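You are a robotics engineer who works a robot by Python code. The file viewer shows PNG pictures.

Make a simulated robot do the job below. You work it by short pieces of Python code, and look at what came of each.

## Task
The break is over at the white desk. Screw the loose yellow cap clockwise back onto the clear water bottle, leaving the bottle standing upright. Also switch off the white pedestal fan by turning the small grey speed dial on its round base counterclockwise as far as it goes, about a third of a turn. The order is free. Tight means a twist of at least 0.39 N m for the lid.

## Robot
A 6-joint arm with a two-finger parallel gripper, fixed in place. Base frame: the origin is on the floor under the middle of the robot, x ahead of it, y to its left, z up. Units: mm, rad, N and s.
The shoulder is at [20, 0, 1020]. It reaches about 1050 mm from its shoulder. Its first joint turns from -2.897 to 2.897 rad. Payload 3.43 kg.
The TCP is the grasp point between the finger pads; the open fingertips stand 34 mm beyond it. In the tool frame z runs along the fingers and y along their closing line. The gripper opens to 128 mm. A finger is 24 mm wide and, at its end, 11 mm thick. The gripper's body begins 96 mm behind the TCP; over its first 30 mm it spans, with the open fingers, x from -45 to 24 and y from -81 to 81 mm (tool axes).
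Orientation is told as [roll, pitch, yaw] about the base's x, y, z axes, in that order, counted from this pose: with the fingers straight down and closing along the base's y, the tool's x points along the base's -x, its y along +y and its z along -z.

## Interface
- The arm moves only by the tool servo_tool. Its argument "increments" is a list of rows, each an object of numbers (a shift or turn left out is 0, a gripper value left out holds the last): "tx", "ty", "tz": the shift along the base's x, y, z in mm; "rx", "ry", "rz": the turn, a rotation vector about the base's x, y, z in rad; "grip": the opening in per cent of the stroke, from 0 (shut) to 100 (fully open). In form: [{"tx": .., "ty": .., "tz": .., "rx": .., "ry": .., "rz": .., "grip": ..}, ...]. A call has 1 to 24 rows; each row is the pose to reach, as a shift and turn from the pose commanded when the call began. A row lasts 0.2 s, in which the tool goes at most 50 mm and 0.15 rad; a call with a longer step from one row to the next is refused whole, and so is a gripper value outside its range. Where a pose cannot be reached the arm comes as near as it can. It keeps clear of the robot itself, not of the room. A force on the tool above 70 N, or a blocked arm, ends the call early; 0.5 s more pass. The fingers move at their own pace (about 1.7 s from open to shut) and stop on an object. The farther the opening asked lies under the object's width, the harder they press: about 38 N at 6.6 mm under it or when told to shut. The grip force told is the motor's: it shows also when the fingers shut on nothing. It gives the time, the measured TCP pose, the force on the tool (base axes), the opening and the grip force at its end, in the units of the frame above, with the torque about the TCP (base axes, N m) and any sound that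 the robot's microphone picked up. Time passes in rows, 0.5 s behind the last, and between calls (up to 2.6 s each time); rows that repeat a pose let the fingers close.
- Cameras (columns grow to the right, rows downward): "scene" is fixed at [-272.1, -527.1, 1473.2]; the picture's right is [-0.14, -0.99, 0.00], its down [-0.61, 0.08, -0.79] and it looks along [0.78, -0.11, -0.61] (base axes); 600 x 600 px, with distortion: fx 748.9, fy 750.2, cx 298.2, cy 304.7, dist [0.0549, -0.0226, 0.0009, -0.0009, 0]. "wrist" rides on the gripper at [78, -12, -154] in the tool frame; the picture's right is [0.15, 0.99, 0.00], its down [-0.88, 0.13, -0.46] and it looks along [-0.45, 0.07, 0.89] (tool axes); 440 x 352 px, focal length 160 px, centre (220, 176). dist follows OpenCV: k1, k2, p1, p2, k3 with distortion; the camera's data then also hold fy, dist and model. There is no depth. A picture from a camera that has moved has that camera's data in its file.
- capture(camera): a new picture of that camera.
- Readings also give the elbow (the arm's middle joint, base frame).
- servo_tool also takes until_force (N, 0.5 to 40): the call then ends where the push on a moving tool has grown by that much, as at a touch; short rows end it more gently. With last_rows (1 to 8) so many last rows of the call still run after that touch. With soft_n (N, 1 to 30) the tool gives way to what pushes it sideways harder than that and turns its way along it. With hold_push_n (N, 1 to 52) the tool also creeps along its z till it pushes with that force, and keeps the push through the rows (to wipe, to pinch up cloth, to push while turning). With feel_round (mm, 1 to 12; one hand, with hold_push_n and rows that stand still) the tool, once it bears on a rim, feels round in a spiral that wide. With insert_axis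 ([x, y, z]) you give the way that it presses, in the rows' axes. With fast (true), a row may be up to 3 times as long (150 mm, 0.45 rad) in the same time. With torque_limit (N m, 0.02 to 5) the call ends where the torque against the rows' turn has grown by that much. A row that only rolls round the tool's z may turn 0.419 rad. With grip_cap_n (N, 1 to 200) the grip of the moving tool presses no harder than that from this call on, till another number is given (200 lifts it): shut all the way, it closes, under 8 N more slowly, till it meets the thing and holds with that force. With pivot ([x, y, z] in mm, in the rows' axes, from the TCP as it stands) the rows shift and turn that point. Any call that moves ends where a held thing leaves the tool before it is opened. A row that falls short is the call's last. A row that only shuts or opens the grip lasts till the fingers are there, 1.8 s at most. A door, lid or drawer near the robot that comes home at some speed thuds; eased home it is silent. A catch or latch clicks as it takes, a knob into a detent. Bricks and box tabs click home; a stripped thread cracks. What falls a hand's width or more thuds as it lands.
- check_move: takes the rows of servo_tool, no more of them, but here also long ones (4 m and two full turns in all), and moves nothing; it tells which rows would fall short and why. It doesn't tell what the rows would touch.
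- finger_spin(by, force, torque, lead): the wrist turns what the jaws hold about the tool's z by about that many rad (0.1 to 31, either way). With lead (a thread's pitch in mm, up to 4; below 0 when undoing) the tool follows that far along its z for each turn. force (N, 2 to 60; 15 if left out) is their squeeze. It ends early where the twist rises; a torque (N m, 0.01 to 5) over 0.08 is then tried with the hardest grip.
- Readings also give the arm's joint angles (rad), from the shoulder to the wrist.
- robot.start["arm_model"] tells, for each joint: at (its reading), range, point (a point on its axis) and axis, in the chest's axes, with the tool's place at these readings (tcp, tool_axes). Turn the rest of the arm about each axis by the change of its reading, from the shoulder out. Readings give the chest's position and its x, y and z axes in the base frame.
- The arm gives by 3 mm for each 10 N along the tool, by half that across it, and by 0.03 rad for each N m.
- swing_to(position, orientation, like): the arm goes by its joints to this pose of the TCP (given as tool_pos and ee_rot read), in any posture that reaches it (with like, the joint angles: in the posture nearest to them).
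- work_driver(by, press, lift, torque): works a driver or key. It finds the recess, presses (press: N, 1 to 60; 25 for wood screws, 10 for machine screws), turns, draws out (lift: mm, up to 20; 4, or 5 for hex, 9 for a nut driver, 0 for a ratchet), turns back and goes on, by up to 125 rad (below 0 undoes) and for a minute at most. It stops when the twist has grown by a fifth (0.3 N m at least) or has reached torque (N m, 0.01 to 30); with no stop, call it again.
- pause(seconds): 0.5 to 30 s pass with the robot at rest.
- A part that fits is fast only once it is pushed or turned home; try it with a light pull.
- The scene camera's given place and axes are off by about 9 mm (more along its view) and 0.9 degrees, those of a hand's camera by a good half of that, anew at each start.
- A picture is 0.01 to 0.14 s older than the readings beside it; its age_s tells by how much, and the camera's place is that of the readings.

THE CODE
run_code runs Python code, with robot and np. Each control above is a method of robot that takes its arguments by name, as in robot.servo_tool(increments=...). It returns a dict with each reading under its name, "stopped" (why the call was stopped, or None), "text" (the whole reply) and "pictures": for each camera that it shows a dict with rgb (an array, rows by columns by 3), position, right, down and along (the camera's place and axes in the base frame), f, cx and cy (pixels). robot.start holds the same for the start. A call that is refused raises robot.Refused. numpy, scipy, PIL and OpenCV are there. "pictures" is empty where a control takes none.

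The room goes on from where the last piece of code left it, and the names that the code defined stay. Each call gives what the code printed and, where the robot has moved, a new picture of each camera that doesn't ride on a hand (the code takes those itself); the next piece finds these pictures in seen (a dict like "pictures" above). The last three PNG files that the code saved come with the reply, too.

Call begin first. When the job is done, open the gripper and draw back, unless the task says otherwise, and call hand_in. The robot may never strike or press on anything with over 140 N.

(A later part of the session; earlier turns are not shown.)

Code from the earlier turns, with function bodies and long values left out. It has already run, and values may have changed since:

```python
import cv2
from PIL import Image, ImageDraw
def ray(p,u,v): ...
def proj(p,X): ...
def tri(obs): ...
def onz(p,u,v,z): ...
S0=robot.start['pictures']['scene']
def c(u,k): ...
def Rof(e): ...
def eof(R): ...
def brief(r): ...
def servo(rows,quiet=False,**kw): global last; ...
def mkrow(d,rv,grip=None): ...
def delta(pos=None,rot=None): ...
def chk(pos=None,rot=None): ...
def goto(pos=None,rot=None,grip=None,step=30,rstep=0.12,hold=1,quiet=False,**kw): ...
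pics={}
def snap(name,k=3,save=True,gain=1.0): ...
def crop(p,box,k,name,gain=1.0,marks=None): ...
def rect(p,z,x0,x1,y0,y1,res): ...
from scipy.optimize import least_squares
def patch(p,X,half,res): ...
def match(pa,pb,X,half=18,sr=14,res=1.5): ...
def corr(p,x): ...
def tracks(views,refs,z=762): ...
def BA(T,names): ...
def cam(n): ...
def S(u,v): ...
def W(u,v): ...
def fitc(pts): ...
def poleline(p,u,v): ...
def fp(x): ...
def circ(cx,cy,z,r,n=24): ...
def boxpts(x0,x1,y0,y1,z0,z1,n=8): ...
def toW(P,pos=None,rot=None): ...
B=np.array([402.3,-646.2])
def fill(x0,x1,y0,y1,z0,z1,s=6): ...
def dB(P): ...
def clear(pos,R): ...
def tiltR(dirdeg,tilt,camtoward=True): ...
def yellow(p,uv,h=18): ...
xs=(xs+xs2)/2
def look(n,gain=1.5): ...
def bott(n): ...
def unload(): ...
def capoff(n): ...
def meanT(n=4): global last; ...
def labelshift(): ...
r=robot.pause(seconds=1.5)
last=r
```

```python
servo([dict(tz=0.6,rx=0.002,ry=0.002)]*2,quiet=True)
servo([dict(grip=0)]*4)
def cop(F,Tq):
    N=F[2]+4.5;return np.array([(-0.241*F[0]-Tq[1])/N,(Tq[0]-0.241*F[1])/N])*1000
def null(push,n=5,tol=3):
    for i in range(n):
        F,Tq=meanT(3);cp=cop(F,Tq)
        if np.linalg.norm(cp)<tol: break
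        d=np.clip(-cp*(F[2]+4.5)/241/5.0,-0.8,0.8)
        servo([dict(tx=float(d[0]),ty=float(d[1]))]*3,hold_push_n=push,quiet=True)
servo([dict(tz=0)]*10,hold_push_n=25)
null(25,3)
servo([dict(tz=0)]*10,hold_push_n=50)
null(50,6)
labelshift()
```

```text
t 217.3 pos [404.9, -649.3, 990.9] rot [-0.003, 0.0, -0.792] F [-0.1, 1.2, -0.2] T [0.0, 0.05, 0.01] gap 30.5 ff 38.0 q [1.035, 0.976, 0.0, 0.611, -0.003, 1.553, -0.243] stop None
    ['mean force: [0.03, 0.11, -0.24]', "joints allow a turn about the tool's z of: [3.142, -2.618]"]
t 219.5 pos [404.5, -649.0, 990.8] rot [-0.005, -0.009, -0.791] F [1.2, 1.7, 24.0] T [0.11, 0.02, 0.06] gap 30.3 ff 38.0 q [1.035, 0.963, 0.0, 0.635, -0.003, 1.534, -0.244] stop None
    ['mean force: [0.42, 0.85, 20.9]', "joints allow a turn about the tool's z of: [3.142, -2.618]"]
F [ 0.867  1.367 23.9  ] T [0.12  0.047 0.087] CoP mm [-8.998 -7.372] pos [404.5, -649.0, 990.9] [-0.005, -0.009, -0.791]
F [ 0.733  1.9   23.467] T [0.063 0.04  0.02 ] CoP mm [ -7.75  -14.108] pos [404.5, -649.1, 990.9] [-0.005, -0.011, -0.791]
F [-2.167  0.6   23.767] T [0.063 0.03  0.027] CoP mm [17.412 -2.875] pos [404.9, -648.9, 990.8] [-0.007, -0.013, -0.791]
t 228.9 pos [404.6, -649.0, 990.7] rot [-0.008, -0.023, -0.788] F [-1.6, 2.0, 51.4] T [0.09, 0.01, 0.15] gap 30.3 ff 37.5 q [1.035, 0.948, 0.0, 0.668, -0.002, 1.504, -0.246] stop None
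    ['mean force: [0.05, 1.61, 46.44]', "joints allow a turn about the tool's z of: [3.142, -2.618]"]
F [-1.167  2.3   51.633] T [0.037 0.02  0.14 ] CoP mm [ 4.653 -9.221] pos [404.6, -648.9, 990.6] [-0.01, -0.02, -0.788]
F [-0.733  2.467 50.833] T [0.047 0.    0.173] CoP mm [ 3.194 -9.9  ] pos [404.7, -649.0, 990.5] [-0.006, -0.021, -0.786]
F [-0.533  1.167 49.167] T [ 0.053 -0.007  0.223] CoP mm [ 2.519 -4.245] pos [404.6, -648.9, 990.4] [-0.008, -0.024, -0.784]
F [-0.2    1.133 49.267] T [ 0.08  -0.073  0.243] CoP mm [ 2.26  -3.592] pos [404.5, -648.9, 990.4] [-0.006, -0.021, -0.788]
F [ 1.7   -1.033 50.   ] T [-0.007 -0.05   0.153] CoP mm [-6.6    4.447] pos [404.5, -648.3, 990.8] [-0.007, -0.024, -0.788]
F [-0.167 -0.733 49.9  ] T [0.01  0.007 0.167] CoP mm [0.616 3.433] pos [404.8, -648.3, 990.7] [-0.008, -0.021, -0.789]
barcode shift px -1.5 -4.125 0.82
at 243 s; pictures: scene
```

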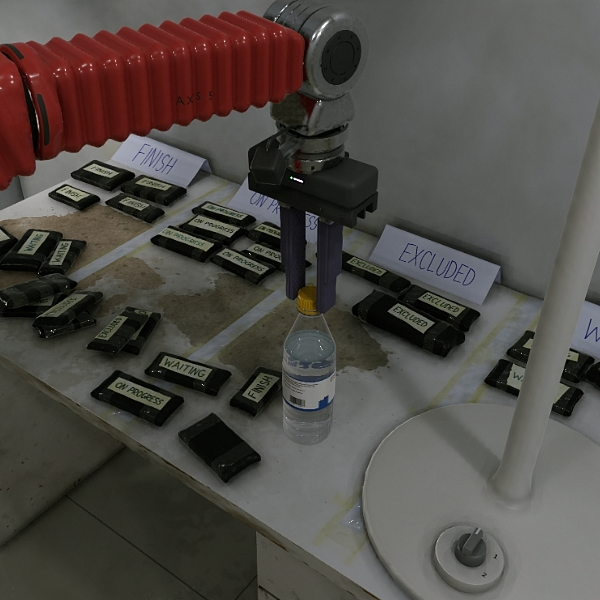

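```python
r=servo([dict(rz=-0.025*i) for i in (1,2,3,4)],hold_push_n=52,torque_limit=0.38)
F,Tq=meanT(2);labelshift()
```

```text
t 245.0 pos [404.9, -648.3, 990.5] rot [-0.008, -0.024, -0.878] F [1.3, -0.1, 51.2] T [-0.04, -0.1, 0.44] gap 30.3 ff 38.3 q [1.033, 0.942, 0.0, 0.677, -0.003, 1.497, -0.155] stop None
    ["joints allow a turn about the tool's z of: [3.142, -2.793]"]
F [-0.25  2.4  51.85] T [-0.01  -0.055  0.28 ] CoP mm [  2.045 -10.442] pos [404.6, -649.7, 989.0] [-0.01, -0.024, -0.884]
barcode shift px -0.625 -4.0 0.8
at 246 s; pictures: scene
```

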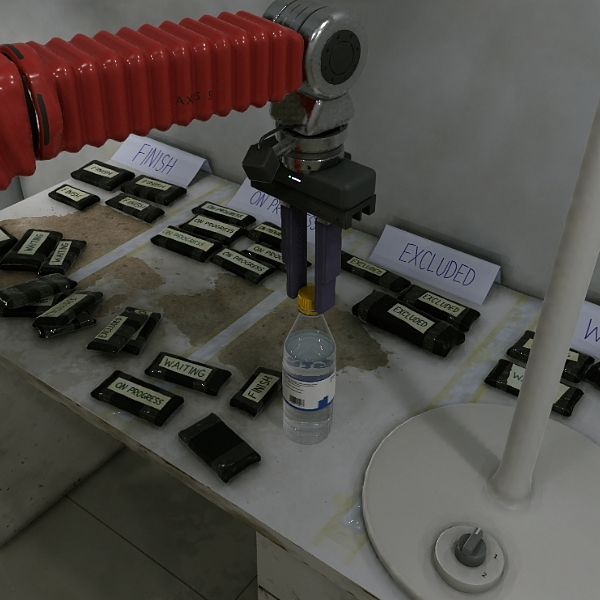

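```python
look('39');print(capoff('39'))
null(52,5)
```

```text
{'l': np.float64(207.0625), 'r': np.float64(231.0625), 'mid': np.float64(219.0625), 't': np.float64(153.0625), 'b': np.float64(180.6875)}
F [-0.7    1.9   51.533] T [-0.017 -0.067  0.033] CoP mm [ 4.2   -8.469] pos [404.6, -649.7, 988.9] [-0.009, -0.022, -0.891]
F [ 0.7    0.1   51.167] T [-0.127 -0.137 -0.1  ] CoP mm [-0.575 -2.708] pos [404.3, -649.3, 989.0] [-0.01, -0.028, -0.895]
at 250 s; pictures: scene, l39.png
```

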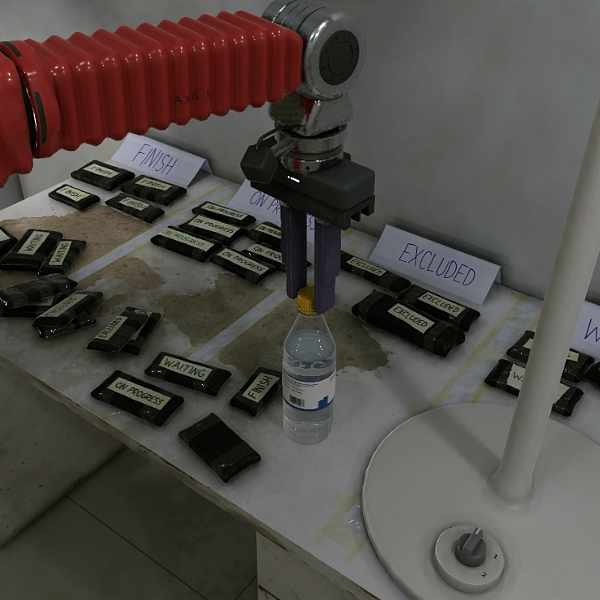

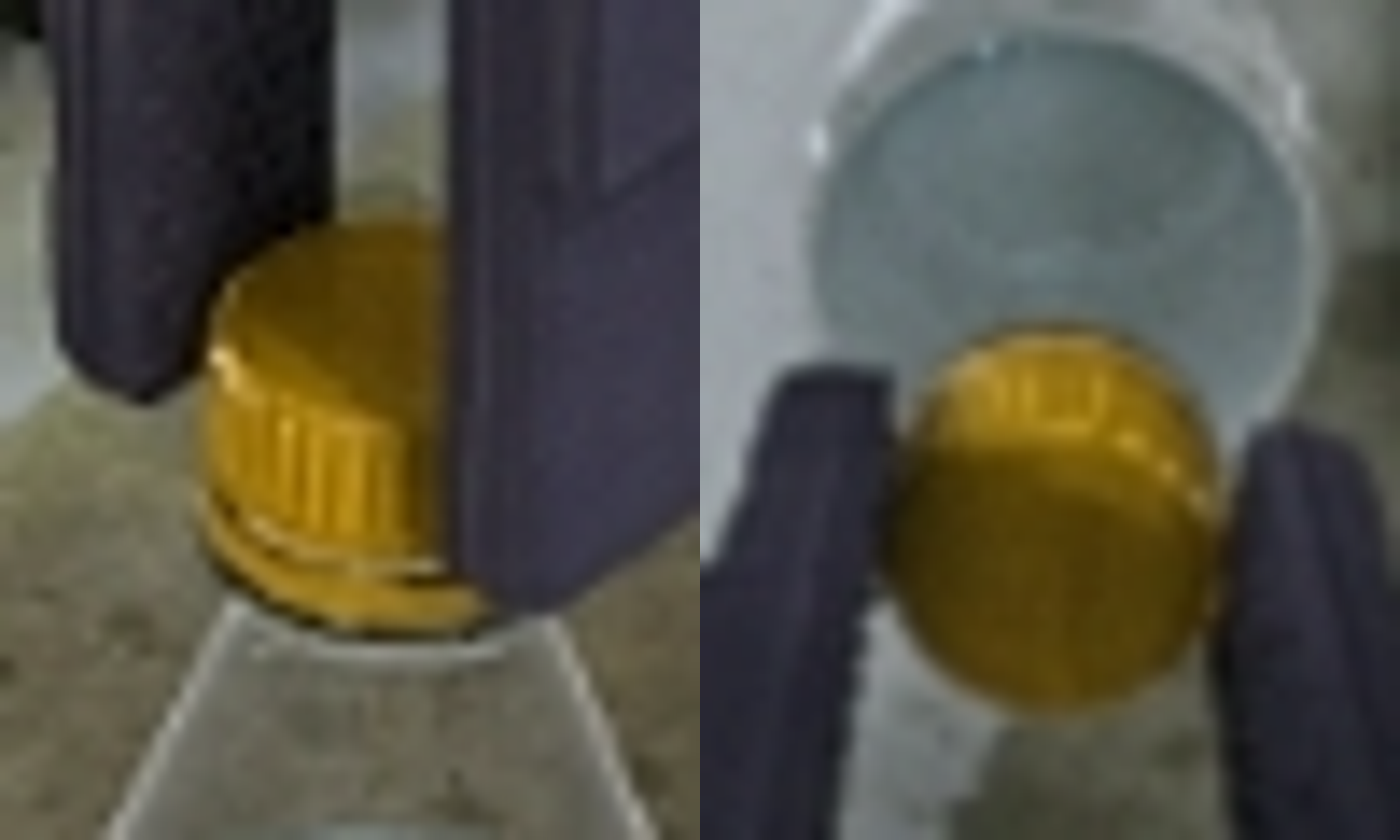

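```python
print(last['text'])
_pause=robot.pause
def meanT(n=4):
    global last
    F=[];Tq=[]
    for i in range(n):
        r=robot.pause(seconds=0.5);last=r;F.append(r['contact_force']);Tq.append(r['ft_torque'])
        if 'heard' in r['text']: print(r['text'])
    tz=[t[2] for t in Tq]
    F=np.mean(F,0);Tq=np.mean(Tq,0)
    print('F',F,'T',Tq,tz,'CoP mm',cop(F,Tq),'pos',r['tool_pos'],r['ee_rot'])
    return F,Tq
servo([dict(tz=3*k) for k in (1,2,3,4,5,6,6,6)])
unload()
servo([dict(grip=36)]*3)
r=robot.pause(seconds=1.0);last=r
servo([dict(rz=0.1*i,tz=min(i,3)*0.6) for i in range(1,8)]+[dict(rz=0.7,tz=1.8)]*2)
look('40');bott('40b');labelshift();print(capoff('40'))
```

```text
time: 249.9
tool_pos: [404.3, -649.3, 989.0]
ee_rot: [-0.01, -0.028, -0.895]
contact_force: [1.3, -0.2, 51.4]
mean force: [1.15, -0.43, 51.65]
ft_torque: [-0.14, -0.12, -0.12]
finger_gap: 30.3
finger_force: 37.8
joint angles: [1.033, 0.941, 0.0, 0.682, -0.005, 1.492, -0.138]
elbow: [195.6, -294.5, 1222.0]
chest position: [-0.8, 0.0, 1018.7]
chest axes: [[1.0, 0.0, 0.0005], [0.0, 1.0, -0.0007], [-0.0005, 0.0007, 1.0]]
t 251.5 pos [405.1, -649.2, 990.2] rot [-0.011, -0.02, -0.894] F [1.7, -3.1, 16.6] T [-0.33, -0.14, -0.07] gap 30.3 ff 37.6 q [1.033, 0.944, 0.0, 0.674, -0.007, 1.504, -0.138] stop None
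    ['mean force: [0.73, -3.26, 17.07]', "joints allow a turn about the tool's z of: [3.142, -2.793]"]
t 252.6 pos [405.0, -649.3, 990.3] rot [-0.01, -0.013, -0.893] F [1.0, -2.0, 8.6] T [-0.35, -0.13, -0.03] gap 30.3 ff 37.8 q [1.033, 0.949, 0.0, 0.661, -0.007, 1.515, -0.14] stop None
    ['mean force: [1.03, -2.3, 9.01]', "joints allow a turn about the tool's z of: [3.142, -2.793]"]
t 253.7 pos [405.7, -648.5, 989.9] rot [-0.012, -0.009, -0.891] F [0.0, -2.3, 3.2] T [-0.3, -0.09, -0.03] gap 30.3 ff 38.2 q [1.031, 0.958, 0.0, 0.646, -0.009, 1.527, -0.14] stop None
    ['mean force: [0.51, -1.8, 3.46]', "joints allow a turn about the tool's z of: [3.142, -2.793]"]
t 254.8 pos [405.3, -647.5, 990.6] rot [-0.012, -0.007, -0.891] F [-1.3, -2.6, 2.1] T [-0.3, -0.03, -0.02] gap 30.3 ff 37.9 q [1.031, 0.958, 0.0, 0.648, -0.009, 1.527, -0.138] stop None
    ['mean force: [-0.04, -1.85, 2.34]', "joints allow a turn about the tool's z of: [3.142, -2.793]"]
t 255.9 pos [404.8, -649.0, 990.8] rot [-0.011, -0.005, -0.891] F [-0.5, -0.5, 3.2] T [-0.24, -0.06, -0.05] gap 30.3 ff 38.2 q [1.033, 0.963, 0.0, 0.635, -0.009, 1.536, -0.14] stop None
    ['mean force: [0.48, -0.48, 3.32]', "joints allow a turn about the tool's z of: [3.142, -2.793]"]
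t 257.5 pos [404.0, -648.2, 988.1] rot [-0.004, 0.0, -0.893] F [-1.0, 1.0, 0.2] T [-0.01, 0.03, 0.0] gap 46.6 ff 0.1 q [1.035, 0.967, 0.0, 0.632, -0.003, 1.541, -0.141] stop None
    ['mean force: [-0.04, -0.4, 1.16]', "joints allow a turn about the tool's z of: [3.142, -2.793]"]
t 260.4 pos [404.6, -649.1, 990.2] rot [-0.003, 0.001, -0.192] F [-0.9, 0.0, 0.2] T [0.01, -0.03, 0.02] gap 46.6 ff 0.1 q [1.035, 0.965, 0.0, 0.632, -0.003, 1.543, -0.845] stop None
    ['mean force: [0.0, -0.15, -0.14]', "joints allow a turn about the tool's z of: [3.84, -2.094]"]
barcode shift px -2.375 -4.0 0.82
{'l': np.float64(205.8125), 'r': np.float64(229.4375), 'mid': np.float64(217.625), 't': np.float64(153.9375), 'b': np.float64(181.6875)}
at 260 s; pictures: scene, l40.png, b40b.png
```

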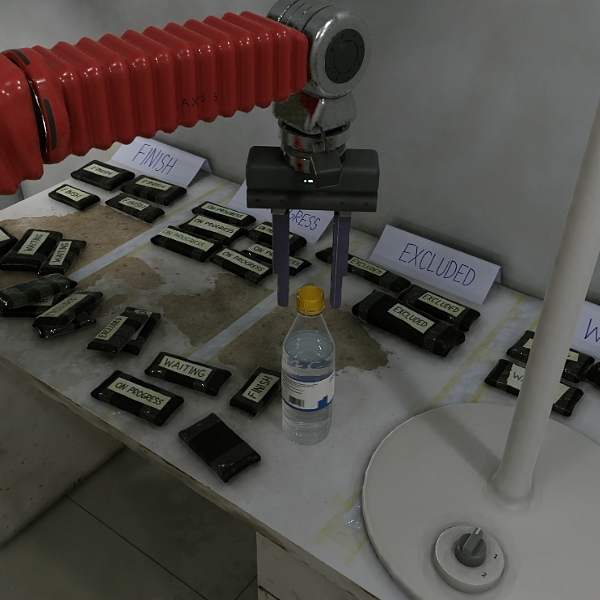

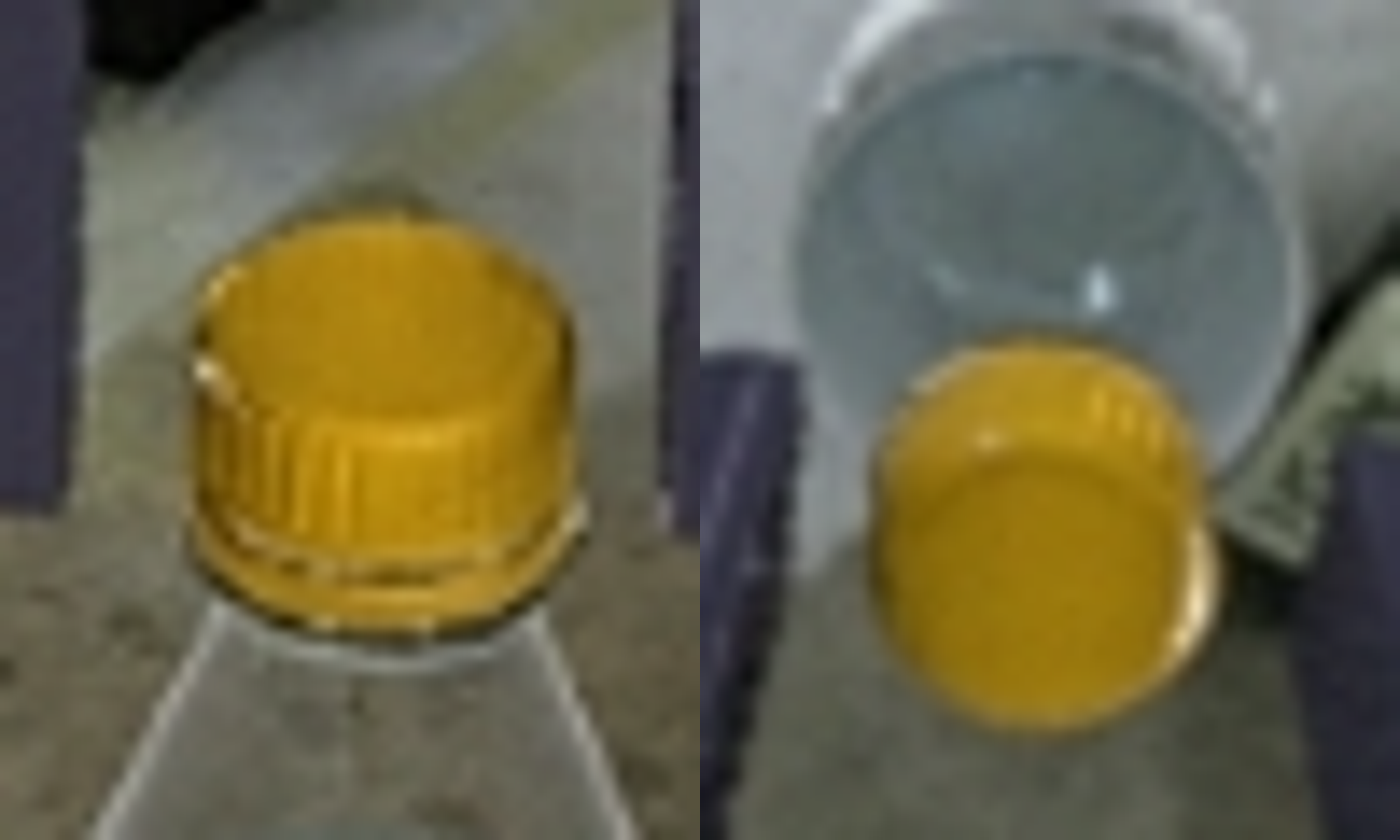

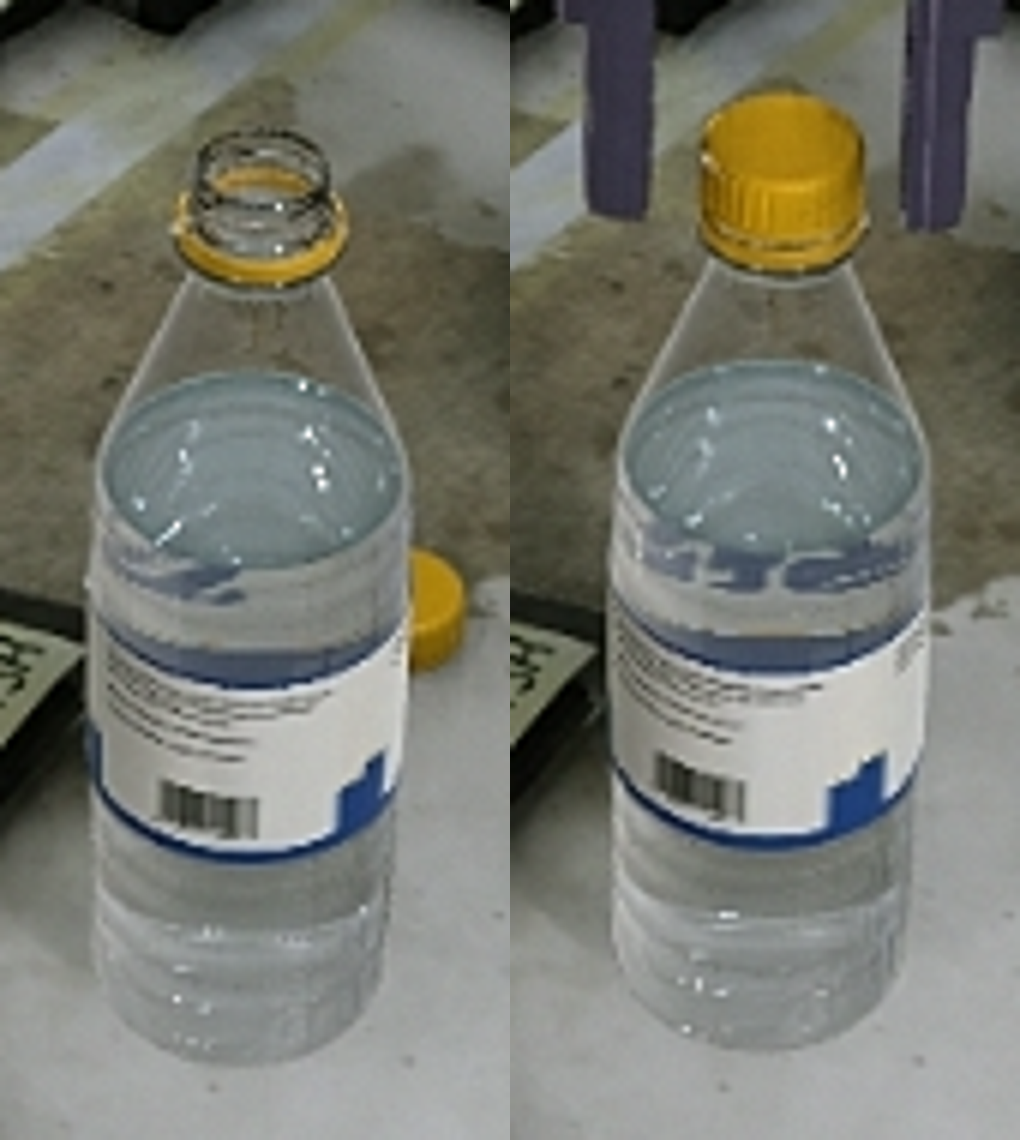

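```python
servo([dict(tx=0.6,ty=-2.0,tz=1.5)]*4)
snap('w41',save=False);print(capoff('41'))
servo([dict(grip=0)]*4)
snap('w42',save=False);print(capoff('42'))
servo([dict(tz=0)]*14,hold_push_n=47)
def null(push,n=5,tol=3):
    for i in range(n):
        F,Tq=meanT(2);cp=cop(F,Tq)
        if np.linalg.norm(cp)<tol: break
        d=np.clip(-cp*(F[2]+4.5)/241/6.0,-0.6,0.6)
        r=servo([dict(tx=float(d[0]),ty=float(d[1]))]*3,hold_push_n=push,quiet=True)
        if 'heard' in r['text']: print(r['text'])
null(47,7,4)
look('43');labelshift()
```

```text
t 261.3 pos [405.7, -649.4, 992.4] rot [-0.003, 0.003, -0.193] F [0.0, -0.1, -0.2] T [-0.02, -0.01, -0.02] gap 46.6 ff 0.0 q [1.035, 0.977, 0.0, 0.606, -0.003, 1.559, -0.841] stop None
    ['mean force: [-0.21, -0.12, -0.02]', "joints allow a turn about the tool's z of: [3.84, -2.094]"]
{'l': np.float64(206.5625), 'r': np.float64(230.3125), 'mid': np.float64(218.4375), 't': np.float64(152.9375), 'b': np.float64(179.8125)}
t 262.9 pos [404.4, -648.8, 993.0] rot [-0.001, 0.002, -0.194] F [0.5, -0.1, 2.2] T [0.0, -0.06, -0.02] gap 30.4 ff 37.2 q [1.035, 0.974, 0.0, 0.609, -0.002, 1.559, -0.843] stop None
    ['mean force: [0.53, -0.27, 0.99]', "joints allow a turn about the tool's z of: [3.84, -2.094]"]
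{'l': np.float64(207.4375), 'r': np.float64(230.3125), 'mid': np.float64(218.875), 't': np.float64(152.1875), 'b': np.float64(179.4375)}
t 265.9 pos [404.5, -648.9, 992.5] rot [-0.014, -0.011, -0.193] F [1.1, 1.4, 46.6] T [0.03, -0.02, 0.0] gap 30.4 ff 38.3 q [1.035, 0.956, 0.0, 0.646, -0.002, 1.524, -0.843] stop None
    ['mean force: [0.95, 0.56, 38.97]', "joints allow a turn about the tool's z of: [3.84, -2.094]"]
F [ 1.5   0.7  47.25] T [ 0.125 -0.01  -0.005] [-0.02, 0.01] CoP mm [-6.792 -0.844] pos [404.5, -648.9, 992.5] [-0.015, -0.01, -0.194]
F [ 0.75 -0.5  47.15] T [ 0.085 -0.01   0.04 ] [0.01, 0.07] CoP mm [-3.306  3.979] pos [405.4, -648.6, 993.3] [-0.019, -0.011, -0.193]
F [-0.05  0.35 46.45] T [0.025 0.045 0.075] [0.07, 0.08] CoP mm [-0.647 -1.165] pos [405.4, -648.6, 993.2] [-0.021, -0.01, -0.188]
barcode shift px -2.375 -4.0 0.82
at 271 s; pictures: scene, l43.png
```

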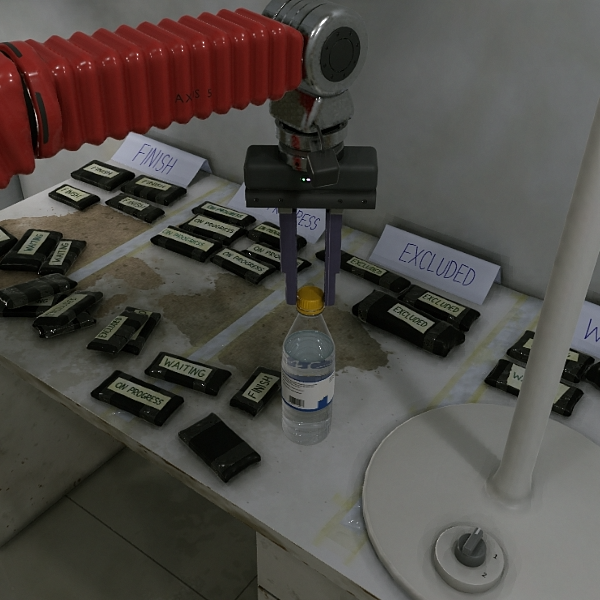

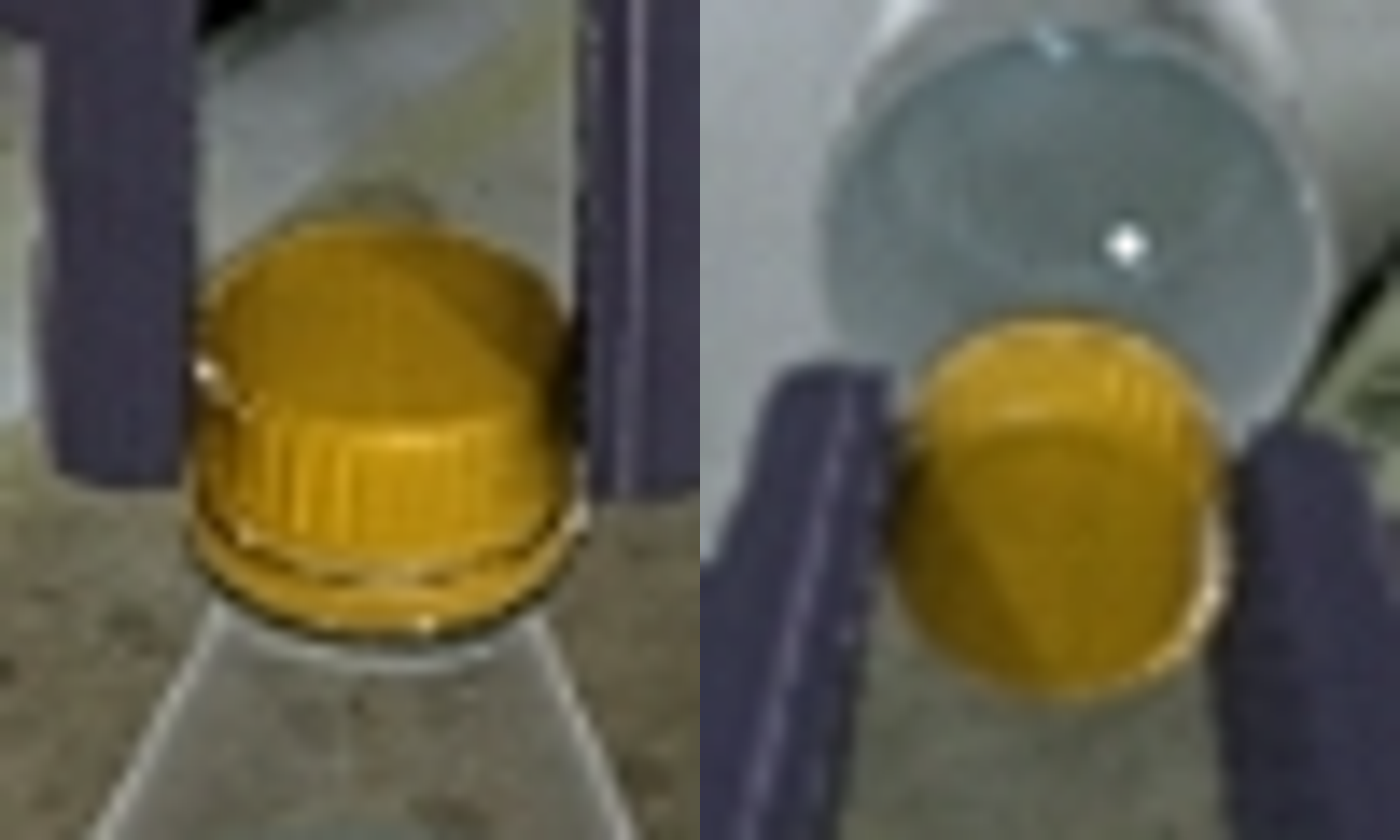

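```python
r=servo([dict(rz=-0.025*i) for i in (1,2,3,4,5)],hold_push_n=50,torque_limit=0.45)
F,Tq=meanT(2);labelshift();look('44')
```

```text
t 272.8 pos [405.8, -649.2, 990.9] rot [-0.012, -0.015, -0.307] F [-0.4, 2.7, 49.7] T [0.03, -0.09, 0.37] gap 30.4 ff 38.1 q [1.035, 0.953, 0.0, 0.658, 0.0, 1.511, -0.726] stop None
    ["joints allow a turn about the tool's z of: [3.665, -2.269]"]
F [ 0.1   1.55 49.45] T [ 0.025 -0.045  0.275] [0.28, 0.27] CoP mm [ 0.387 -6.461] pos [405.9, -649.0, 990.9] [-0.016, -0.014, -0.313]
barcode shift px -1.75 -4.0 0.79
at 274 s; pictures: scene, l44.png
```

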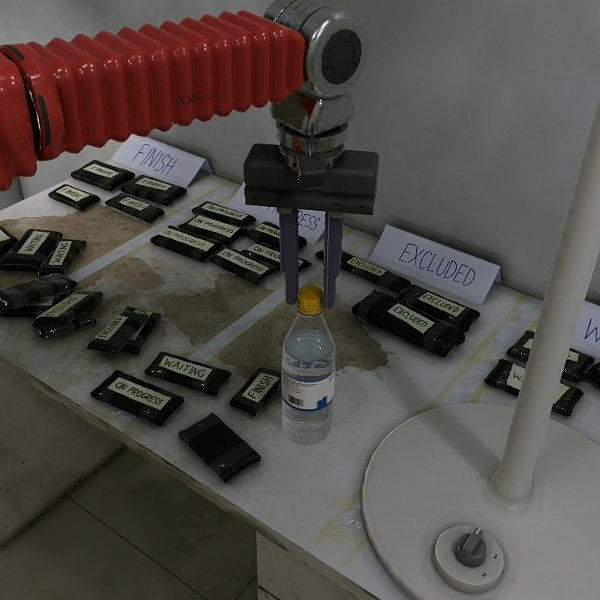

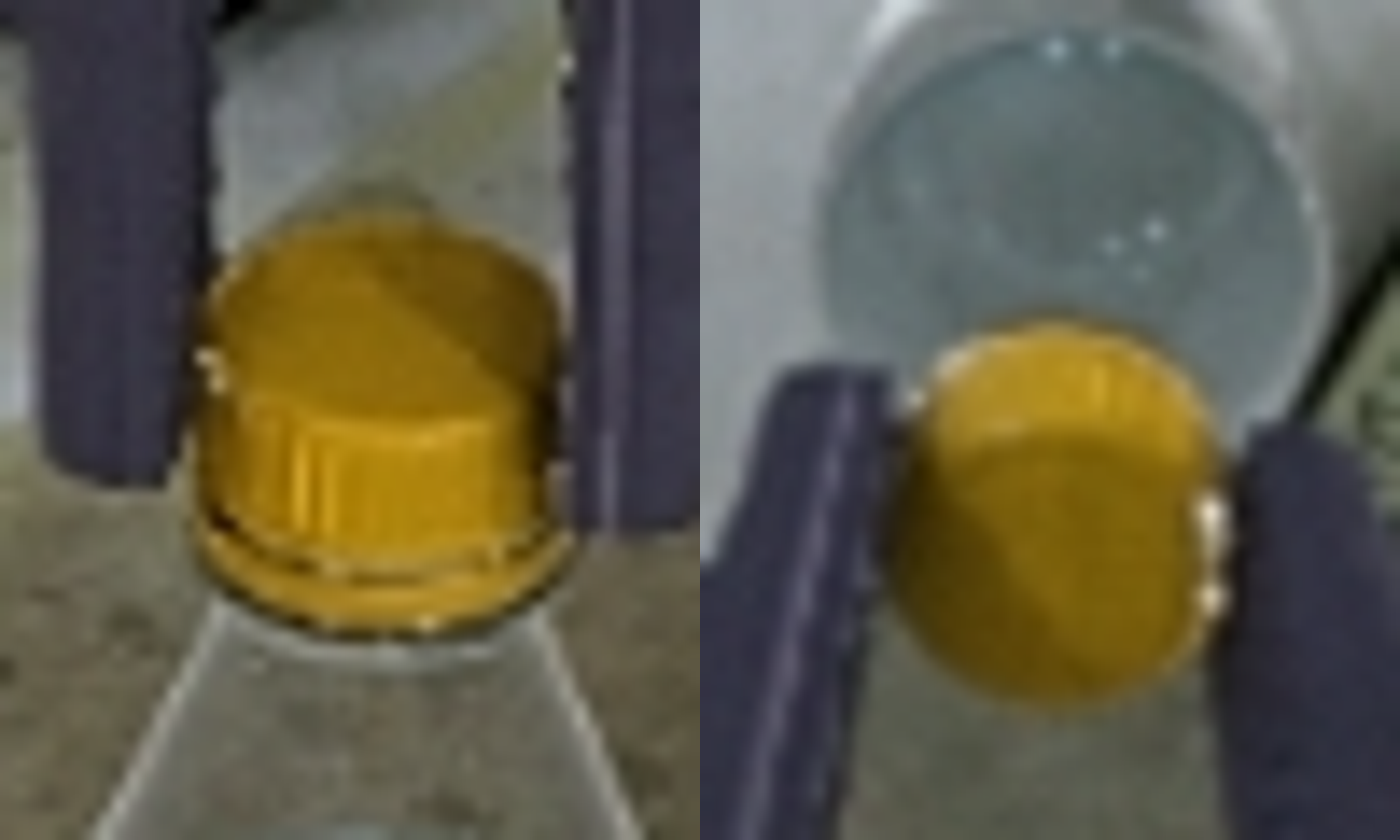

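```python
from scipy.ndimage import map_coordinates,gaussian_filter
TH,ZZ=np.meshgrid(np.radians(np.linspace(118,228,90)),np.linspace(814,866,40))
def unwrap(p,x,blur=0.8):
    q=corr(p,xs);a=TH+x[2]
    P=np.stack([B[0]+x[0]+30.5*np.cos(a).ravel(),B[1]+x[1]+30.5*np.sin(a).ravel(),ZZ.ravel()],1)
    uv=proj(q,P);g=gaussian_filter(p['rgb'].astype(float).mean(2),blur)
    im=map_coordinates(g,[uv[:,1],uv[:,0]],order=1).reshape(TH.shape);return (im-im.mean())/im.std()
ref=unwrap(S0,[0,0,0])
def bpose(p,x0=(3,-2,-0.15)):
    s=least_squares(lambda x:(unwrap(p,x)-ref).ravel(),x0,diff_step=None,x_scale=[1,1,.03],loss='soft_l1',f_scale=.3)
    return s.x,round(float(np.sqrt(np.mean(s.fun**2))),2)
for n in ['31','32','33b','34','36','37','38','39','40','43','44']:
    print(n,bpose(pics['s'+n],(1,0,0) if int(n[:2])<37 else (3,-2,-.15)))
Image.fromarray(np.clip(np.vstack([ref[::-1],unwrap(pics['s44'],bpose(pics['s44'])[0])[::-1]])*50+128,0,255).astype(np.uint8)).resize((720,640)).save('u.png')
```

```text
31 (array([ 0.322, -0.037, -0.001]), 0.09)
32 (array([ 0.317, -0.024, -0.003]), 0.09)
33b (array([ 0.322, -0.261, -0.013]), 0.09)
34 (array([ 2.994, -1.441, -0.023]), 0.11)
36 (array([ 3.57 , -1.745, -0.048]), 0.11)
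37 (array([ 4.85 , -2.881, -0.156]), 0.18)
38 (array([ 3.878, -2.972, -0.167]), 0.18)
39 (array([ 4.118, -3.325, -0.221]), 0.21)
40 (array([ 3.816, -2.139, -0.19 ]), 0.21)
43 (array([ 3.775, -2.072, -0.189]), 0.18)
44 (array([ 4.075, -2.271, -0.234]), 0.23)
at 274 s; pictures: u.png
```

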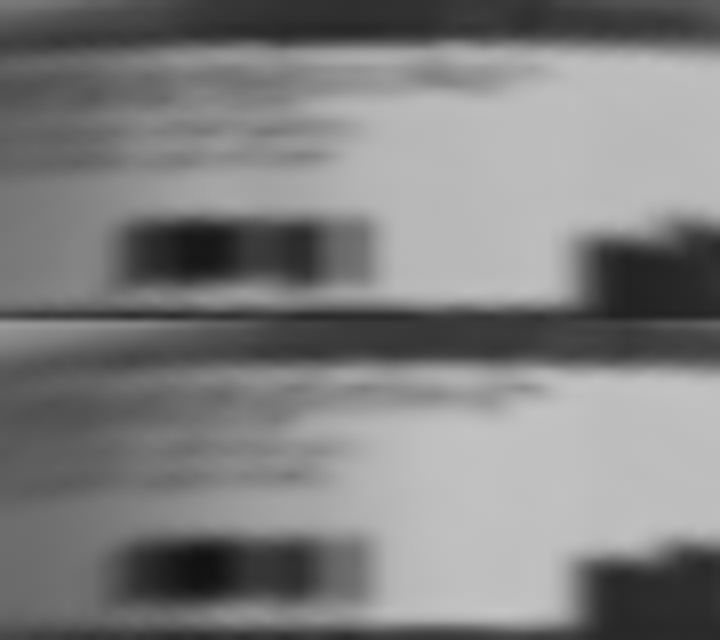

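```python
servo([dict(tz=0)]*4,hold_push_n=45)
null(45,5,3.5)
F,Tq=meanT(2);lim=0.47-Tq[2];print('limit',lim)
r=servo([dict(rz=-0.03*i) for i in (1,2,3,4,5)],hold_push_n=45,torque_limit=float(lim))
F,Tq=meanT(2);look('45');print(bpose(pics['s45'],(4,-2.3,-.25)))
```

```text
t 274.8 pos [405.9, -648.9, 990.8] rot [-0.014, -0.012, -0.318] F [-0.1, 1.3, 44.6] T [-0.05, 0.03, 0.18] gap 30.4 ff 38.1 q [1.033, 0.953, 0.0, 0.658, -0.005, 1.511, -0.717] stop None
    ['mean force: [-0.01, 0.84, 46.21]', "joints allow a turn about the tool's z of: [3.665, -2.269]"]
F [ 0.4  0.3 44.9] T [0.01 0.05 0.2 ] [0.2, 0.2] CoP mm [-2.964 -1.261] pos [405.9, -648.9, 990.8] [-0.014, -0.012, -0.318]
F [ 0.5  0.4 45.1] T [-0.01   0.045  0.16 ] [0.13, 0.19] CoP mm [-3.337 -2.145] pos [405.9, -648.9, 990.8] [-0.014, -0.012, -0.318]
limit 0.30999999999999994
t 279.0 pos [405.8, -649.1, 990.7] rot [-0.01, -0.014, -0.451] F [-0.1, 0.4, 45.8] T [0.02, -0.01, 0.41] gap 30.3 ff 37.6 q [1.035, 0.953, 0.0, 0.656, -0.002, 1.513, -0.583] stop None
    ["joints allow a turn about the tool's z of: [3.491, -2.443]"]
F [ 0.6   0.3  44.45] T [ 0.095 -0.15   0.26 ] [0.31, 0.21] CoP mm [0.11  0.464] pos [405.7, -649.1, 990.7] [-0.006, -0.017, -0.458]
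(array([ 3.915, -2.019, -0.347]), 0.33)
at 280 s; pictures: scene, l45.png
```

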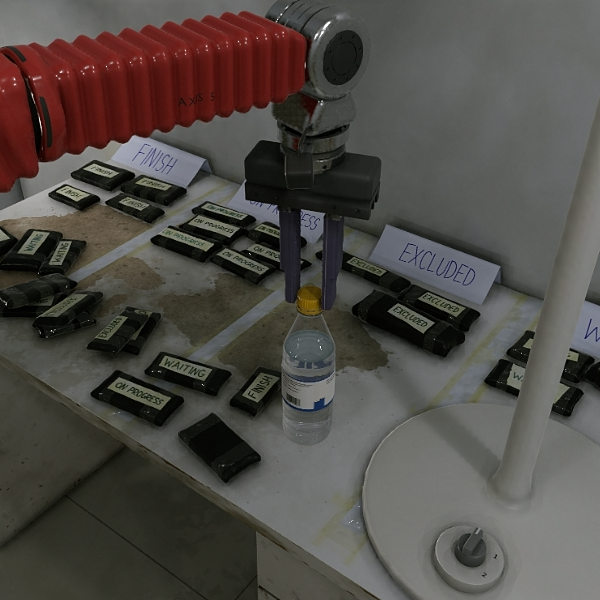

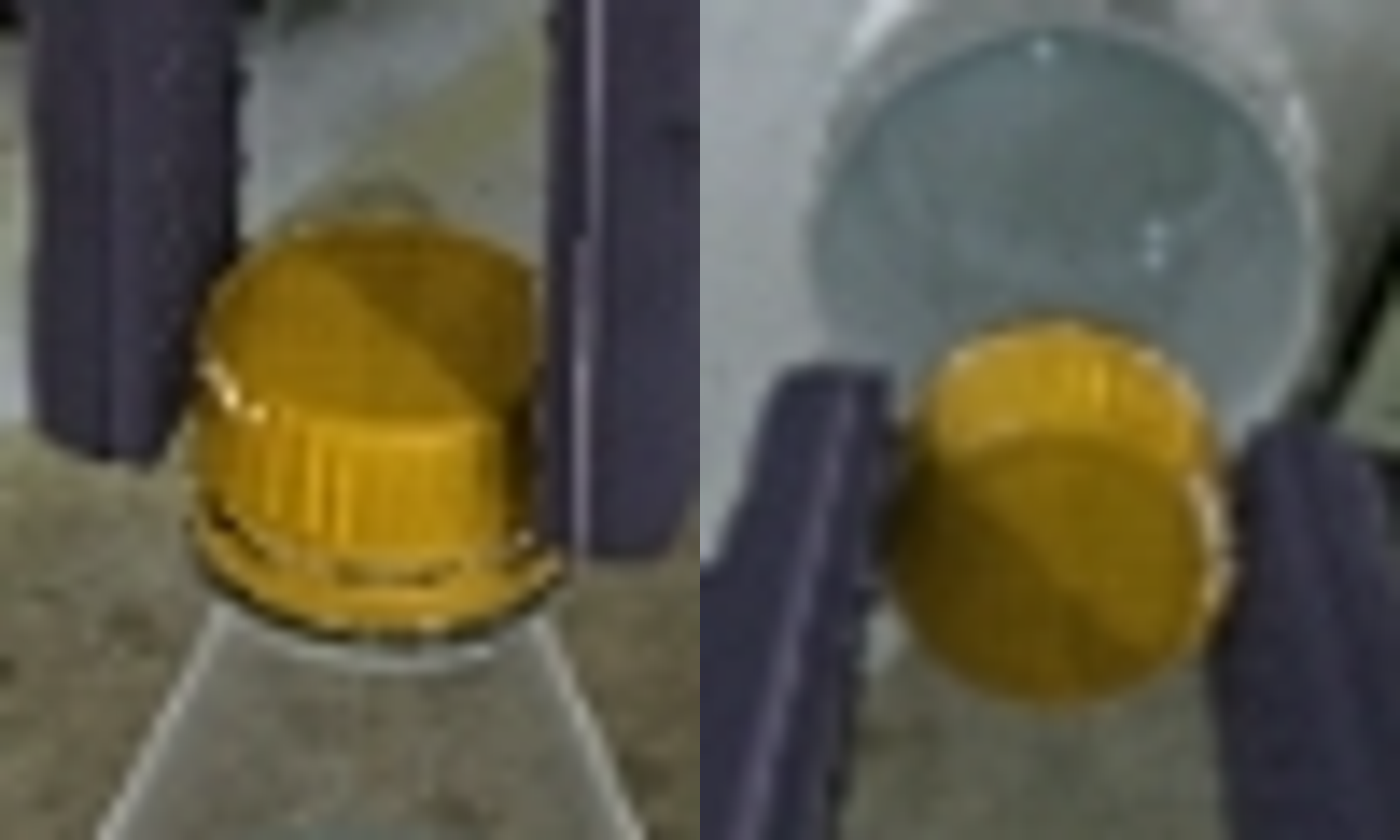

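```python
servo([dict(tz=3*k) for k in (1,2,3,4,5,5,5)])
unload()
servo([dict(grip=50)]*3)
r=robot.pause(seconds=1.0);last=r
P=np.array(last['tool_pos'])
goto([P[0],P[1],1030],step=8,hold=1)
goto([370,-580,1070],[0,0,-0.3],step=15,grip=100)
goto([300,-440,1150],[0,0,0],step=25,hold=2)
r=robot.pause(seconds=2.0);last=r;brief(r)
bott('50');p=pics['s50'];print(bpose(p,(4,-2.3,-.35)))
Image.fromarray(np.hstack([np.array(crop(p,(283,275,333,325),12,None,1.5)),np.array(crop(p,(432,510,507,585),8,None,1.4))])).save('f.png')
df=np.abs(cv2.GaussianBlur(p['rgb'].astype(np.float32),(0,0),1)-cv2.GaussianBlur(S0['rgb'].astype(np.float32),(0,0),1)).mean(2)
Image.fromarray(np.clip(df*5,0,255).astype(np.uint8)).resize((900,900)).save('diff.png')
```

```text
t 281.5 pos [405.8, -649.7, 990.8] rot [-0.007, -0.008, -0.461] F [0.0, 2.4, 18.2] T [-0.07, -0.15, 0.09] gap 30.3 ff 38.4 q [1.035, 0.963, 0.0, 0.635, -0.002, 1.531, -0.574] stop None
    ['mean force: [0.6, 1.97, 18.01]', "joints allow a turn about the tool's z of: [3.491, -2.443]"]
t 282.6 pos [406.0, -649.5, 990.8] rot [-0.011, -0.007, -0.466] F [-0.5, 0.1, 5.3] T [-0.25, -0.2, -0.05] gap 30.3 ff 37.9 q [1.035, 0.962, 0.0, 0.641, -0.003, 1.527, -0.569] stop None
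    ['mean force: [0.12, 0.01, 7.25]', "joints allow a turn about the tool's z of: [3.491, -2.443]"]
t 283.8 pos [405.5, -649.9, 990.6] rot [-0.011, -0.004, -0.468] F [0.4, -1.0, 4.0] T [-0.22, -0.12, -0.06] gap 30.3 ff 38.1 q [1.033, 0.967, 0.0, 0.628, -0.007, 1.536, -0.565] stop None
    ['mean force: [-0.02, -0.32, 5.09]', "joints allow a turn about the tool's z of: [3.491, -2.443]"]
t 284.9 pos [405.5, -650.0, 990.6] rot [-0.012, -0.002, -0.467] F [0.6, -0.3, 3.5] T [-0.24, -0.1, -0.07] gap 30.3 ff 37.3 q [1.033, 0.969, 0.0, 0.627, -0.009, 1.538, -0.565] stop None
    ['mean force: [-0.34, -1.21, 3.34]', "joints allow a turn about the tool's z of: [3.491, -2.443]"]
t 286.0 pos [405.2, -650.0, 990.6] rot [-0.015, -0.003, -0.47] F [-0.7, -0.5, 1.6] T [-0.29, -0.02, -0.02] gap 30.3 ff 38.5 q [1.031, 0.967, 0.0, 0.628, -0.01, 1.536, -0.565] stop None
    ['mean force: [0.0, -0.84, 0.76]', "joints allow a turn about the tool's z of: [3.491, -2.443]"]
t 287.6 pos [405.5, -648.5, 990.6] rot [-0.008, 0.001, -0.469] F [0.2, 0.0, 0.6] T [0.01, 0.0, 0.03] gap 64.4 ff 0.2 q [1.033, 0.972, 0.0, 0.621, -0.005, 1.546, -0.567] stop None
    ['mean force: [0.0, -0.37, 0.26]', "joints allow a turn about the tool's z of: [3.491, -2.443]"]
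t 290.1 pos [404.7, -648.7, 1029.5] rot [-0.008, -0.001, -0.469] F [-0.5, -1.0, 0.0] T [0.0, 0.03, 0.01] gap 64.4 ff 0.0 q [1.035, 1.011, 0.0, 0.449, -0.005, 1.679, -0.567] stop None
    ["joints allow a turn about the tool's z of: [3.491, -2.443]"]
t 292.0 pos [370.4, -579.1, 1069.8] rot [-0.001, 0.0, -0.299] F [0.7, -0.2, -0.5] T [-0.01, 0.01, 0.04] gap 127.9 ff 0.0 q [1.026, 0.653, 0.0, 0.99, 0.0, 1.501, -0.726] stop None
    ["joints allow a turn about the tool's z of: [3.665, -2.269]"]
t 294.3 pos [301.9, -441.3, 1151.7] rot [0.006, 0.002, -0.003] F [0.7, -0.2, 0.6] T [-0.01, 0.01, 0.02] gap 127.9 ff 0.1 q [1.004, 0.206, 0.0, 1.459, 0.002, 1.482, -1.002] stop None
    ['mean force: [-0.33, 0.33, 0.15]', "joints allow a turn about the tool's z of: [4.014, -1.92]"]
t 296.3 pos [302.1, -441.5, 1151.5] rot [0.006, 0.002, -0.003] F [-0.3, -0.5, 0.1] T [0.01, -0.01, -0.03] gap 127.9 ff 0.0 q [1.004, 0.206, 0.0, 1.459, 0.002, 1.484, -1.002] stop None
    ['mean force: [0.19, 0.02, -0.19]']
(array([ 3.803, -2.364, -0.346]), 0.27)
at 296 s; pictures: scene, b50.png, f.png, diff.png
```

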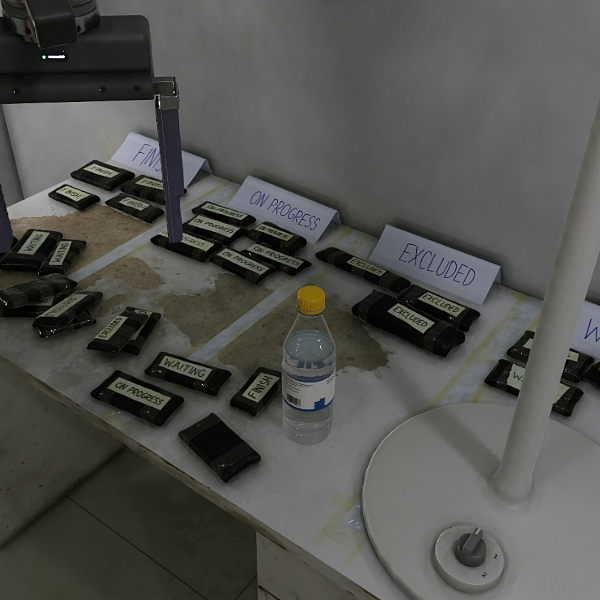

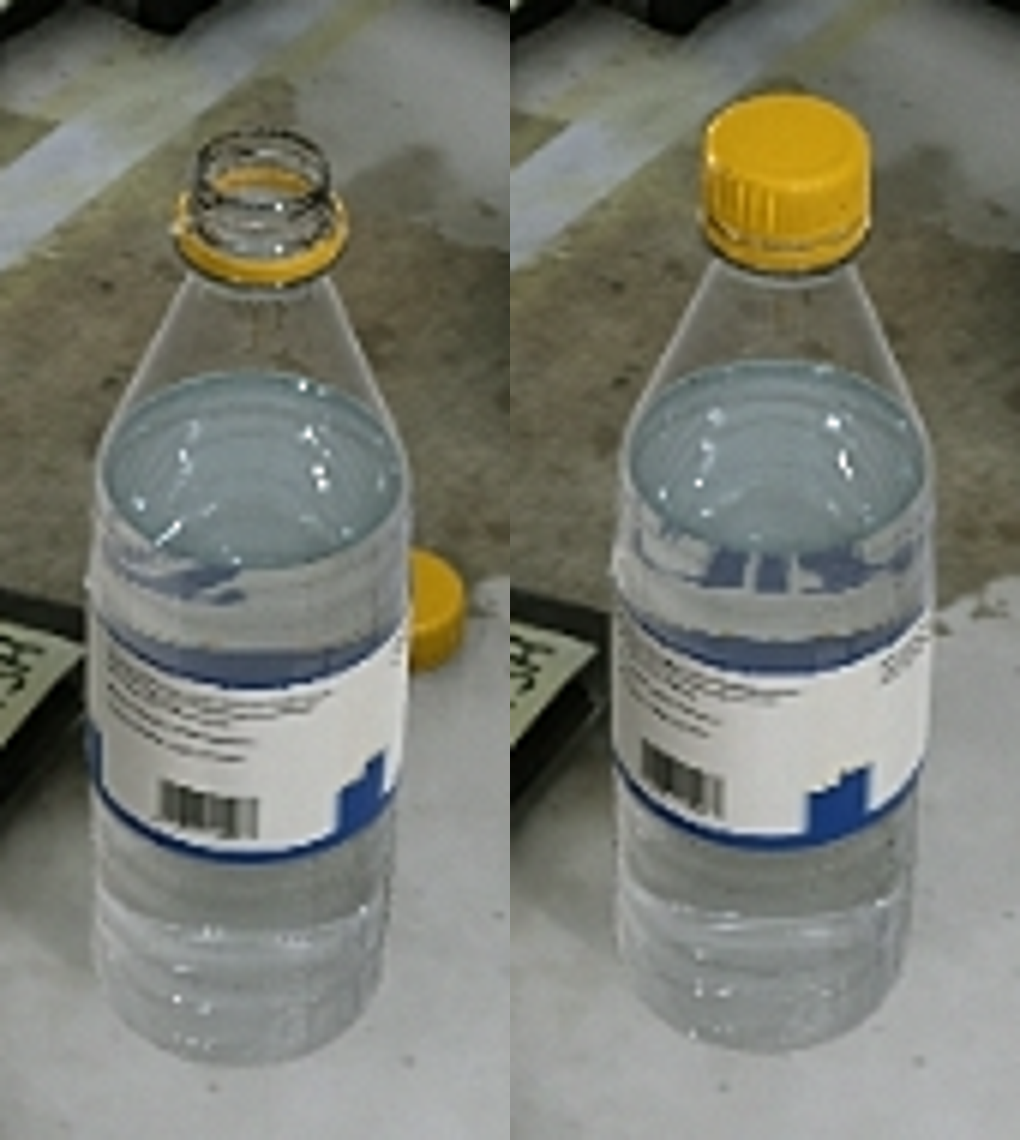

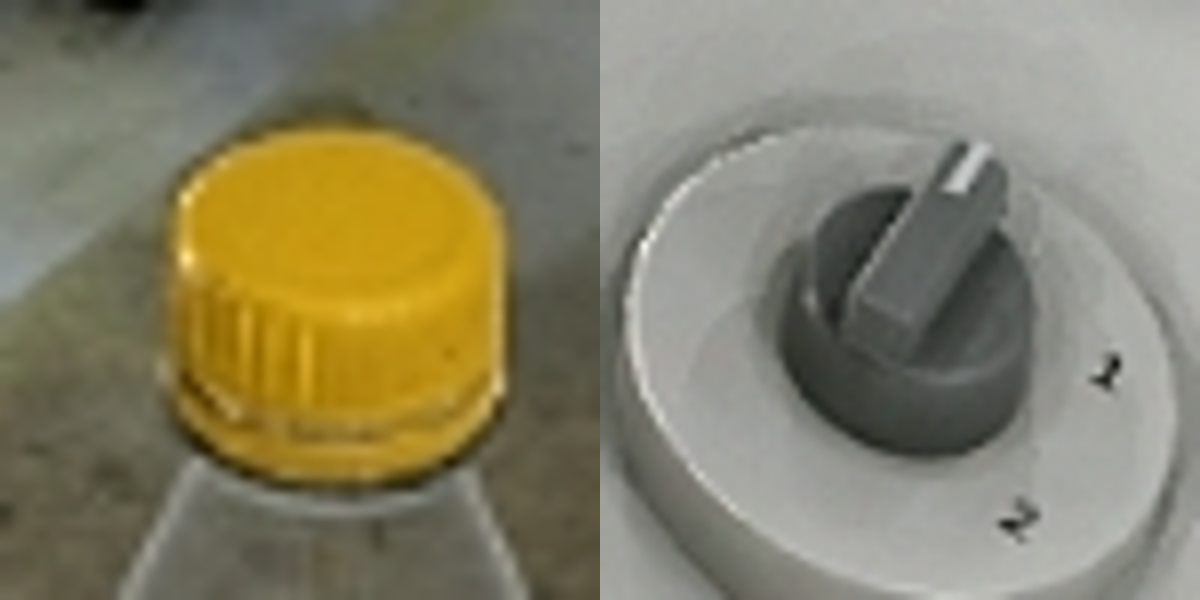

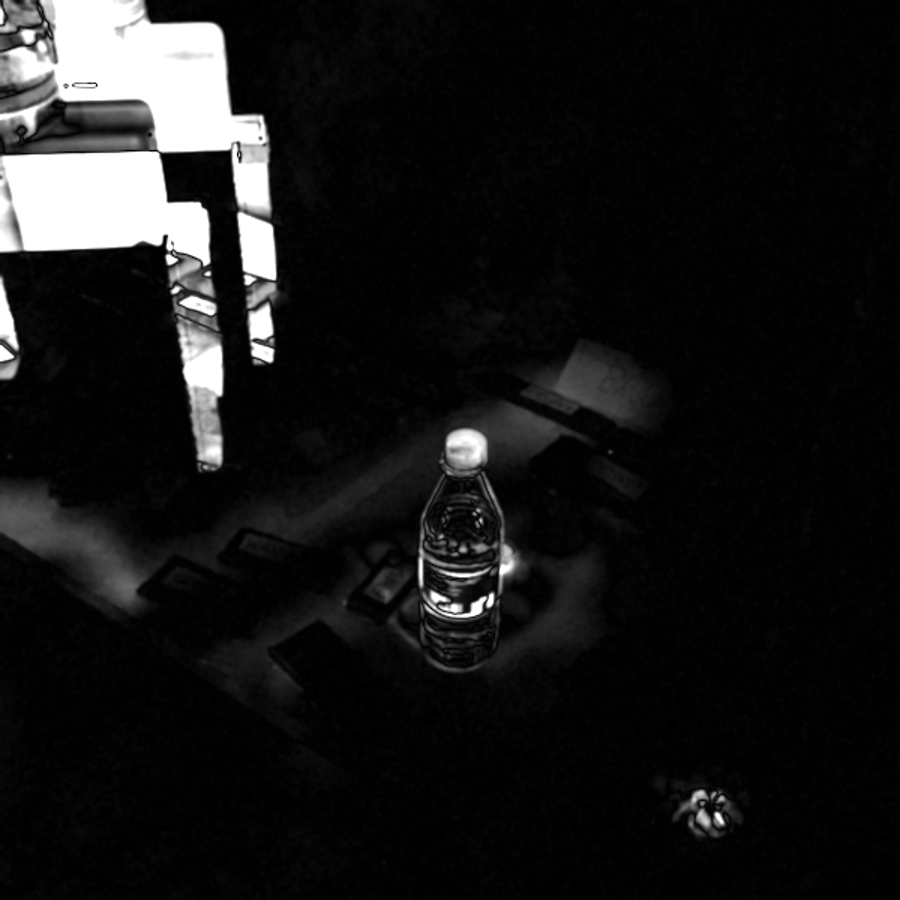

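```python
goto([320,-450,1240],[-1.45,0,0],hold=3)
robot.pause(seconds=1)
a=snap('w60',save=False);robot.pause(seconds=1.3);b=snap('w61',save=False)
Image.fromarray(np.hstack([np.array(crop(q,(0,0,140,150),5,None,1.3)) for q in (a,b)])).save('fan.png')
goto([260,-420,1160],[0,0,0],hold=2)
```

```text
t 299.5 pos [316.9, -448.8, 1238.6] rot [-1.452, 0.005, -0.003] F [-1.2, 0.3, -0.1] T [-0.04, -0.01, 0.02] gap 127.9 ff 0.0 q [0.592, -0.138, 0.0, 2.192, -1.751, 0.995, 0.494] stop None
    ['mean force: [0.14, -0.03, 0.52]', "joints allow a turn about the tool's z of: [2.443, -3.491]"]
t 305.3 pos [261.3, -422.4, 1159.2] rot [0.0, -0.006, -0.003] F [0.0, 0.3, -0.3] T [0.0, 0.03, 0.01] gap 127.9 ff 0.1 q [1.052, 0.106, 0.0, 1.562, 0.005, 1.47, -1.049] stop None
    ['mean force: [-0.02, 0.14, 0.12]', "joints allow a turn about the tool's z of: [4.014, -1.92]"]
at 305 s; pictures: scene, fan.png
```

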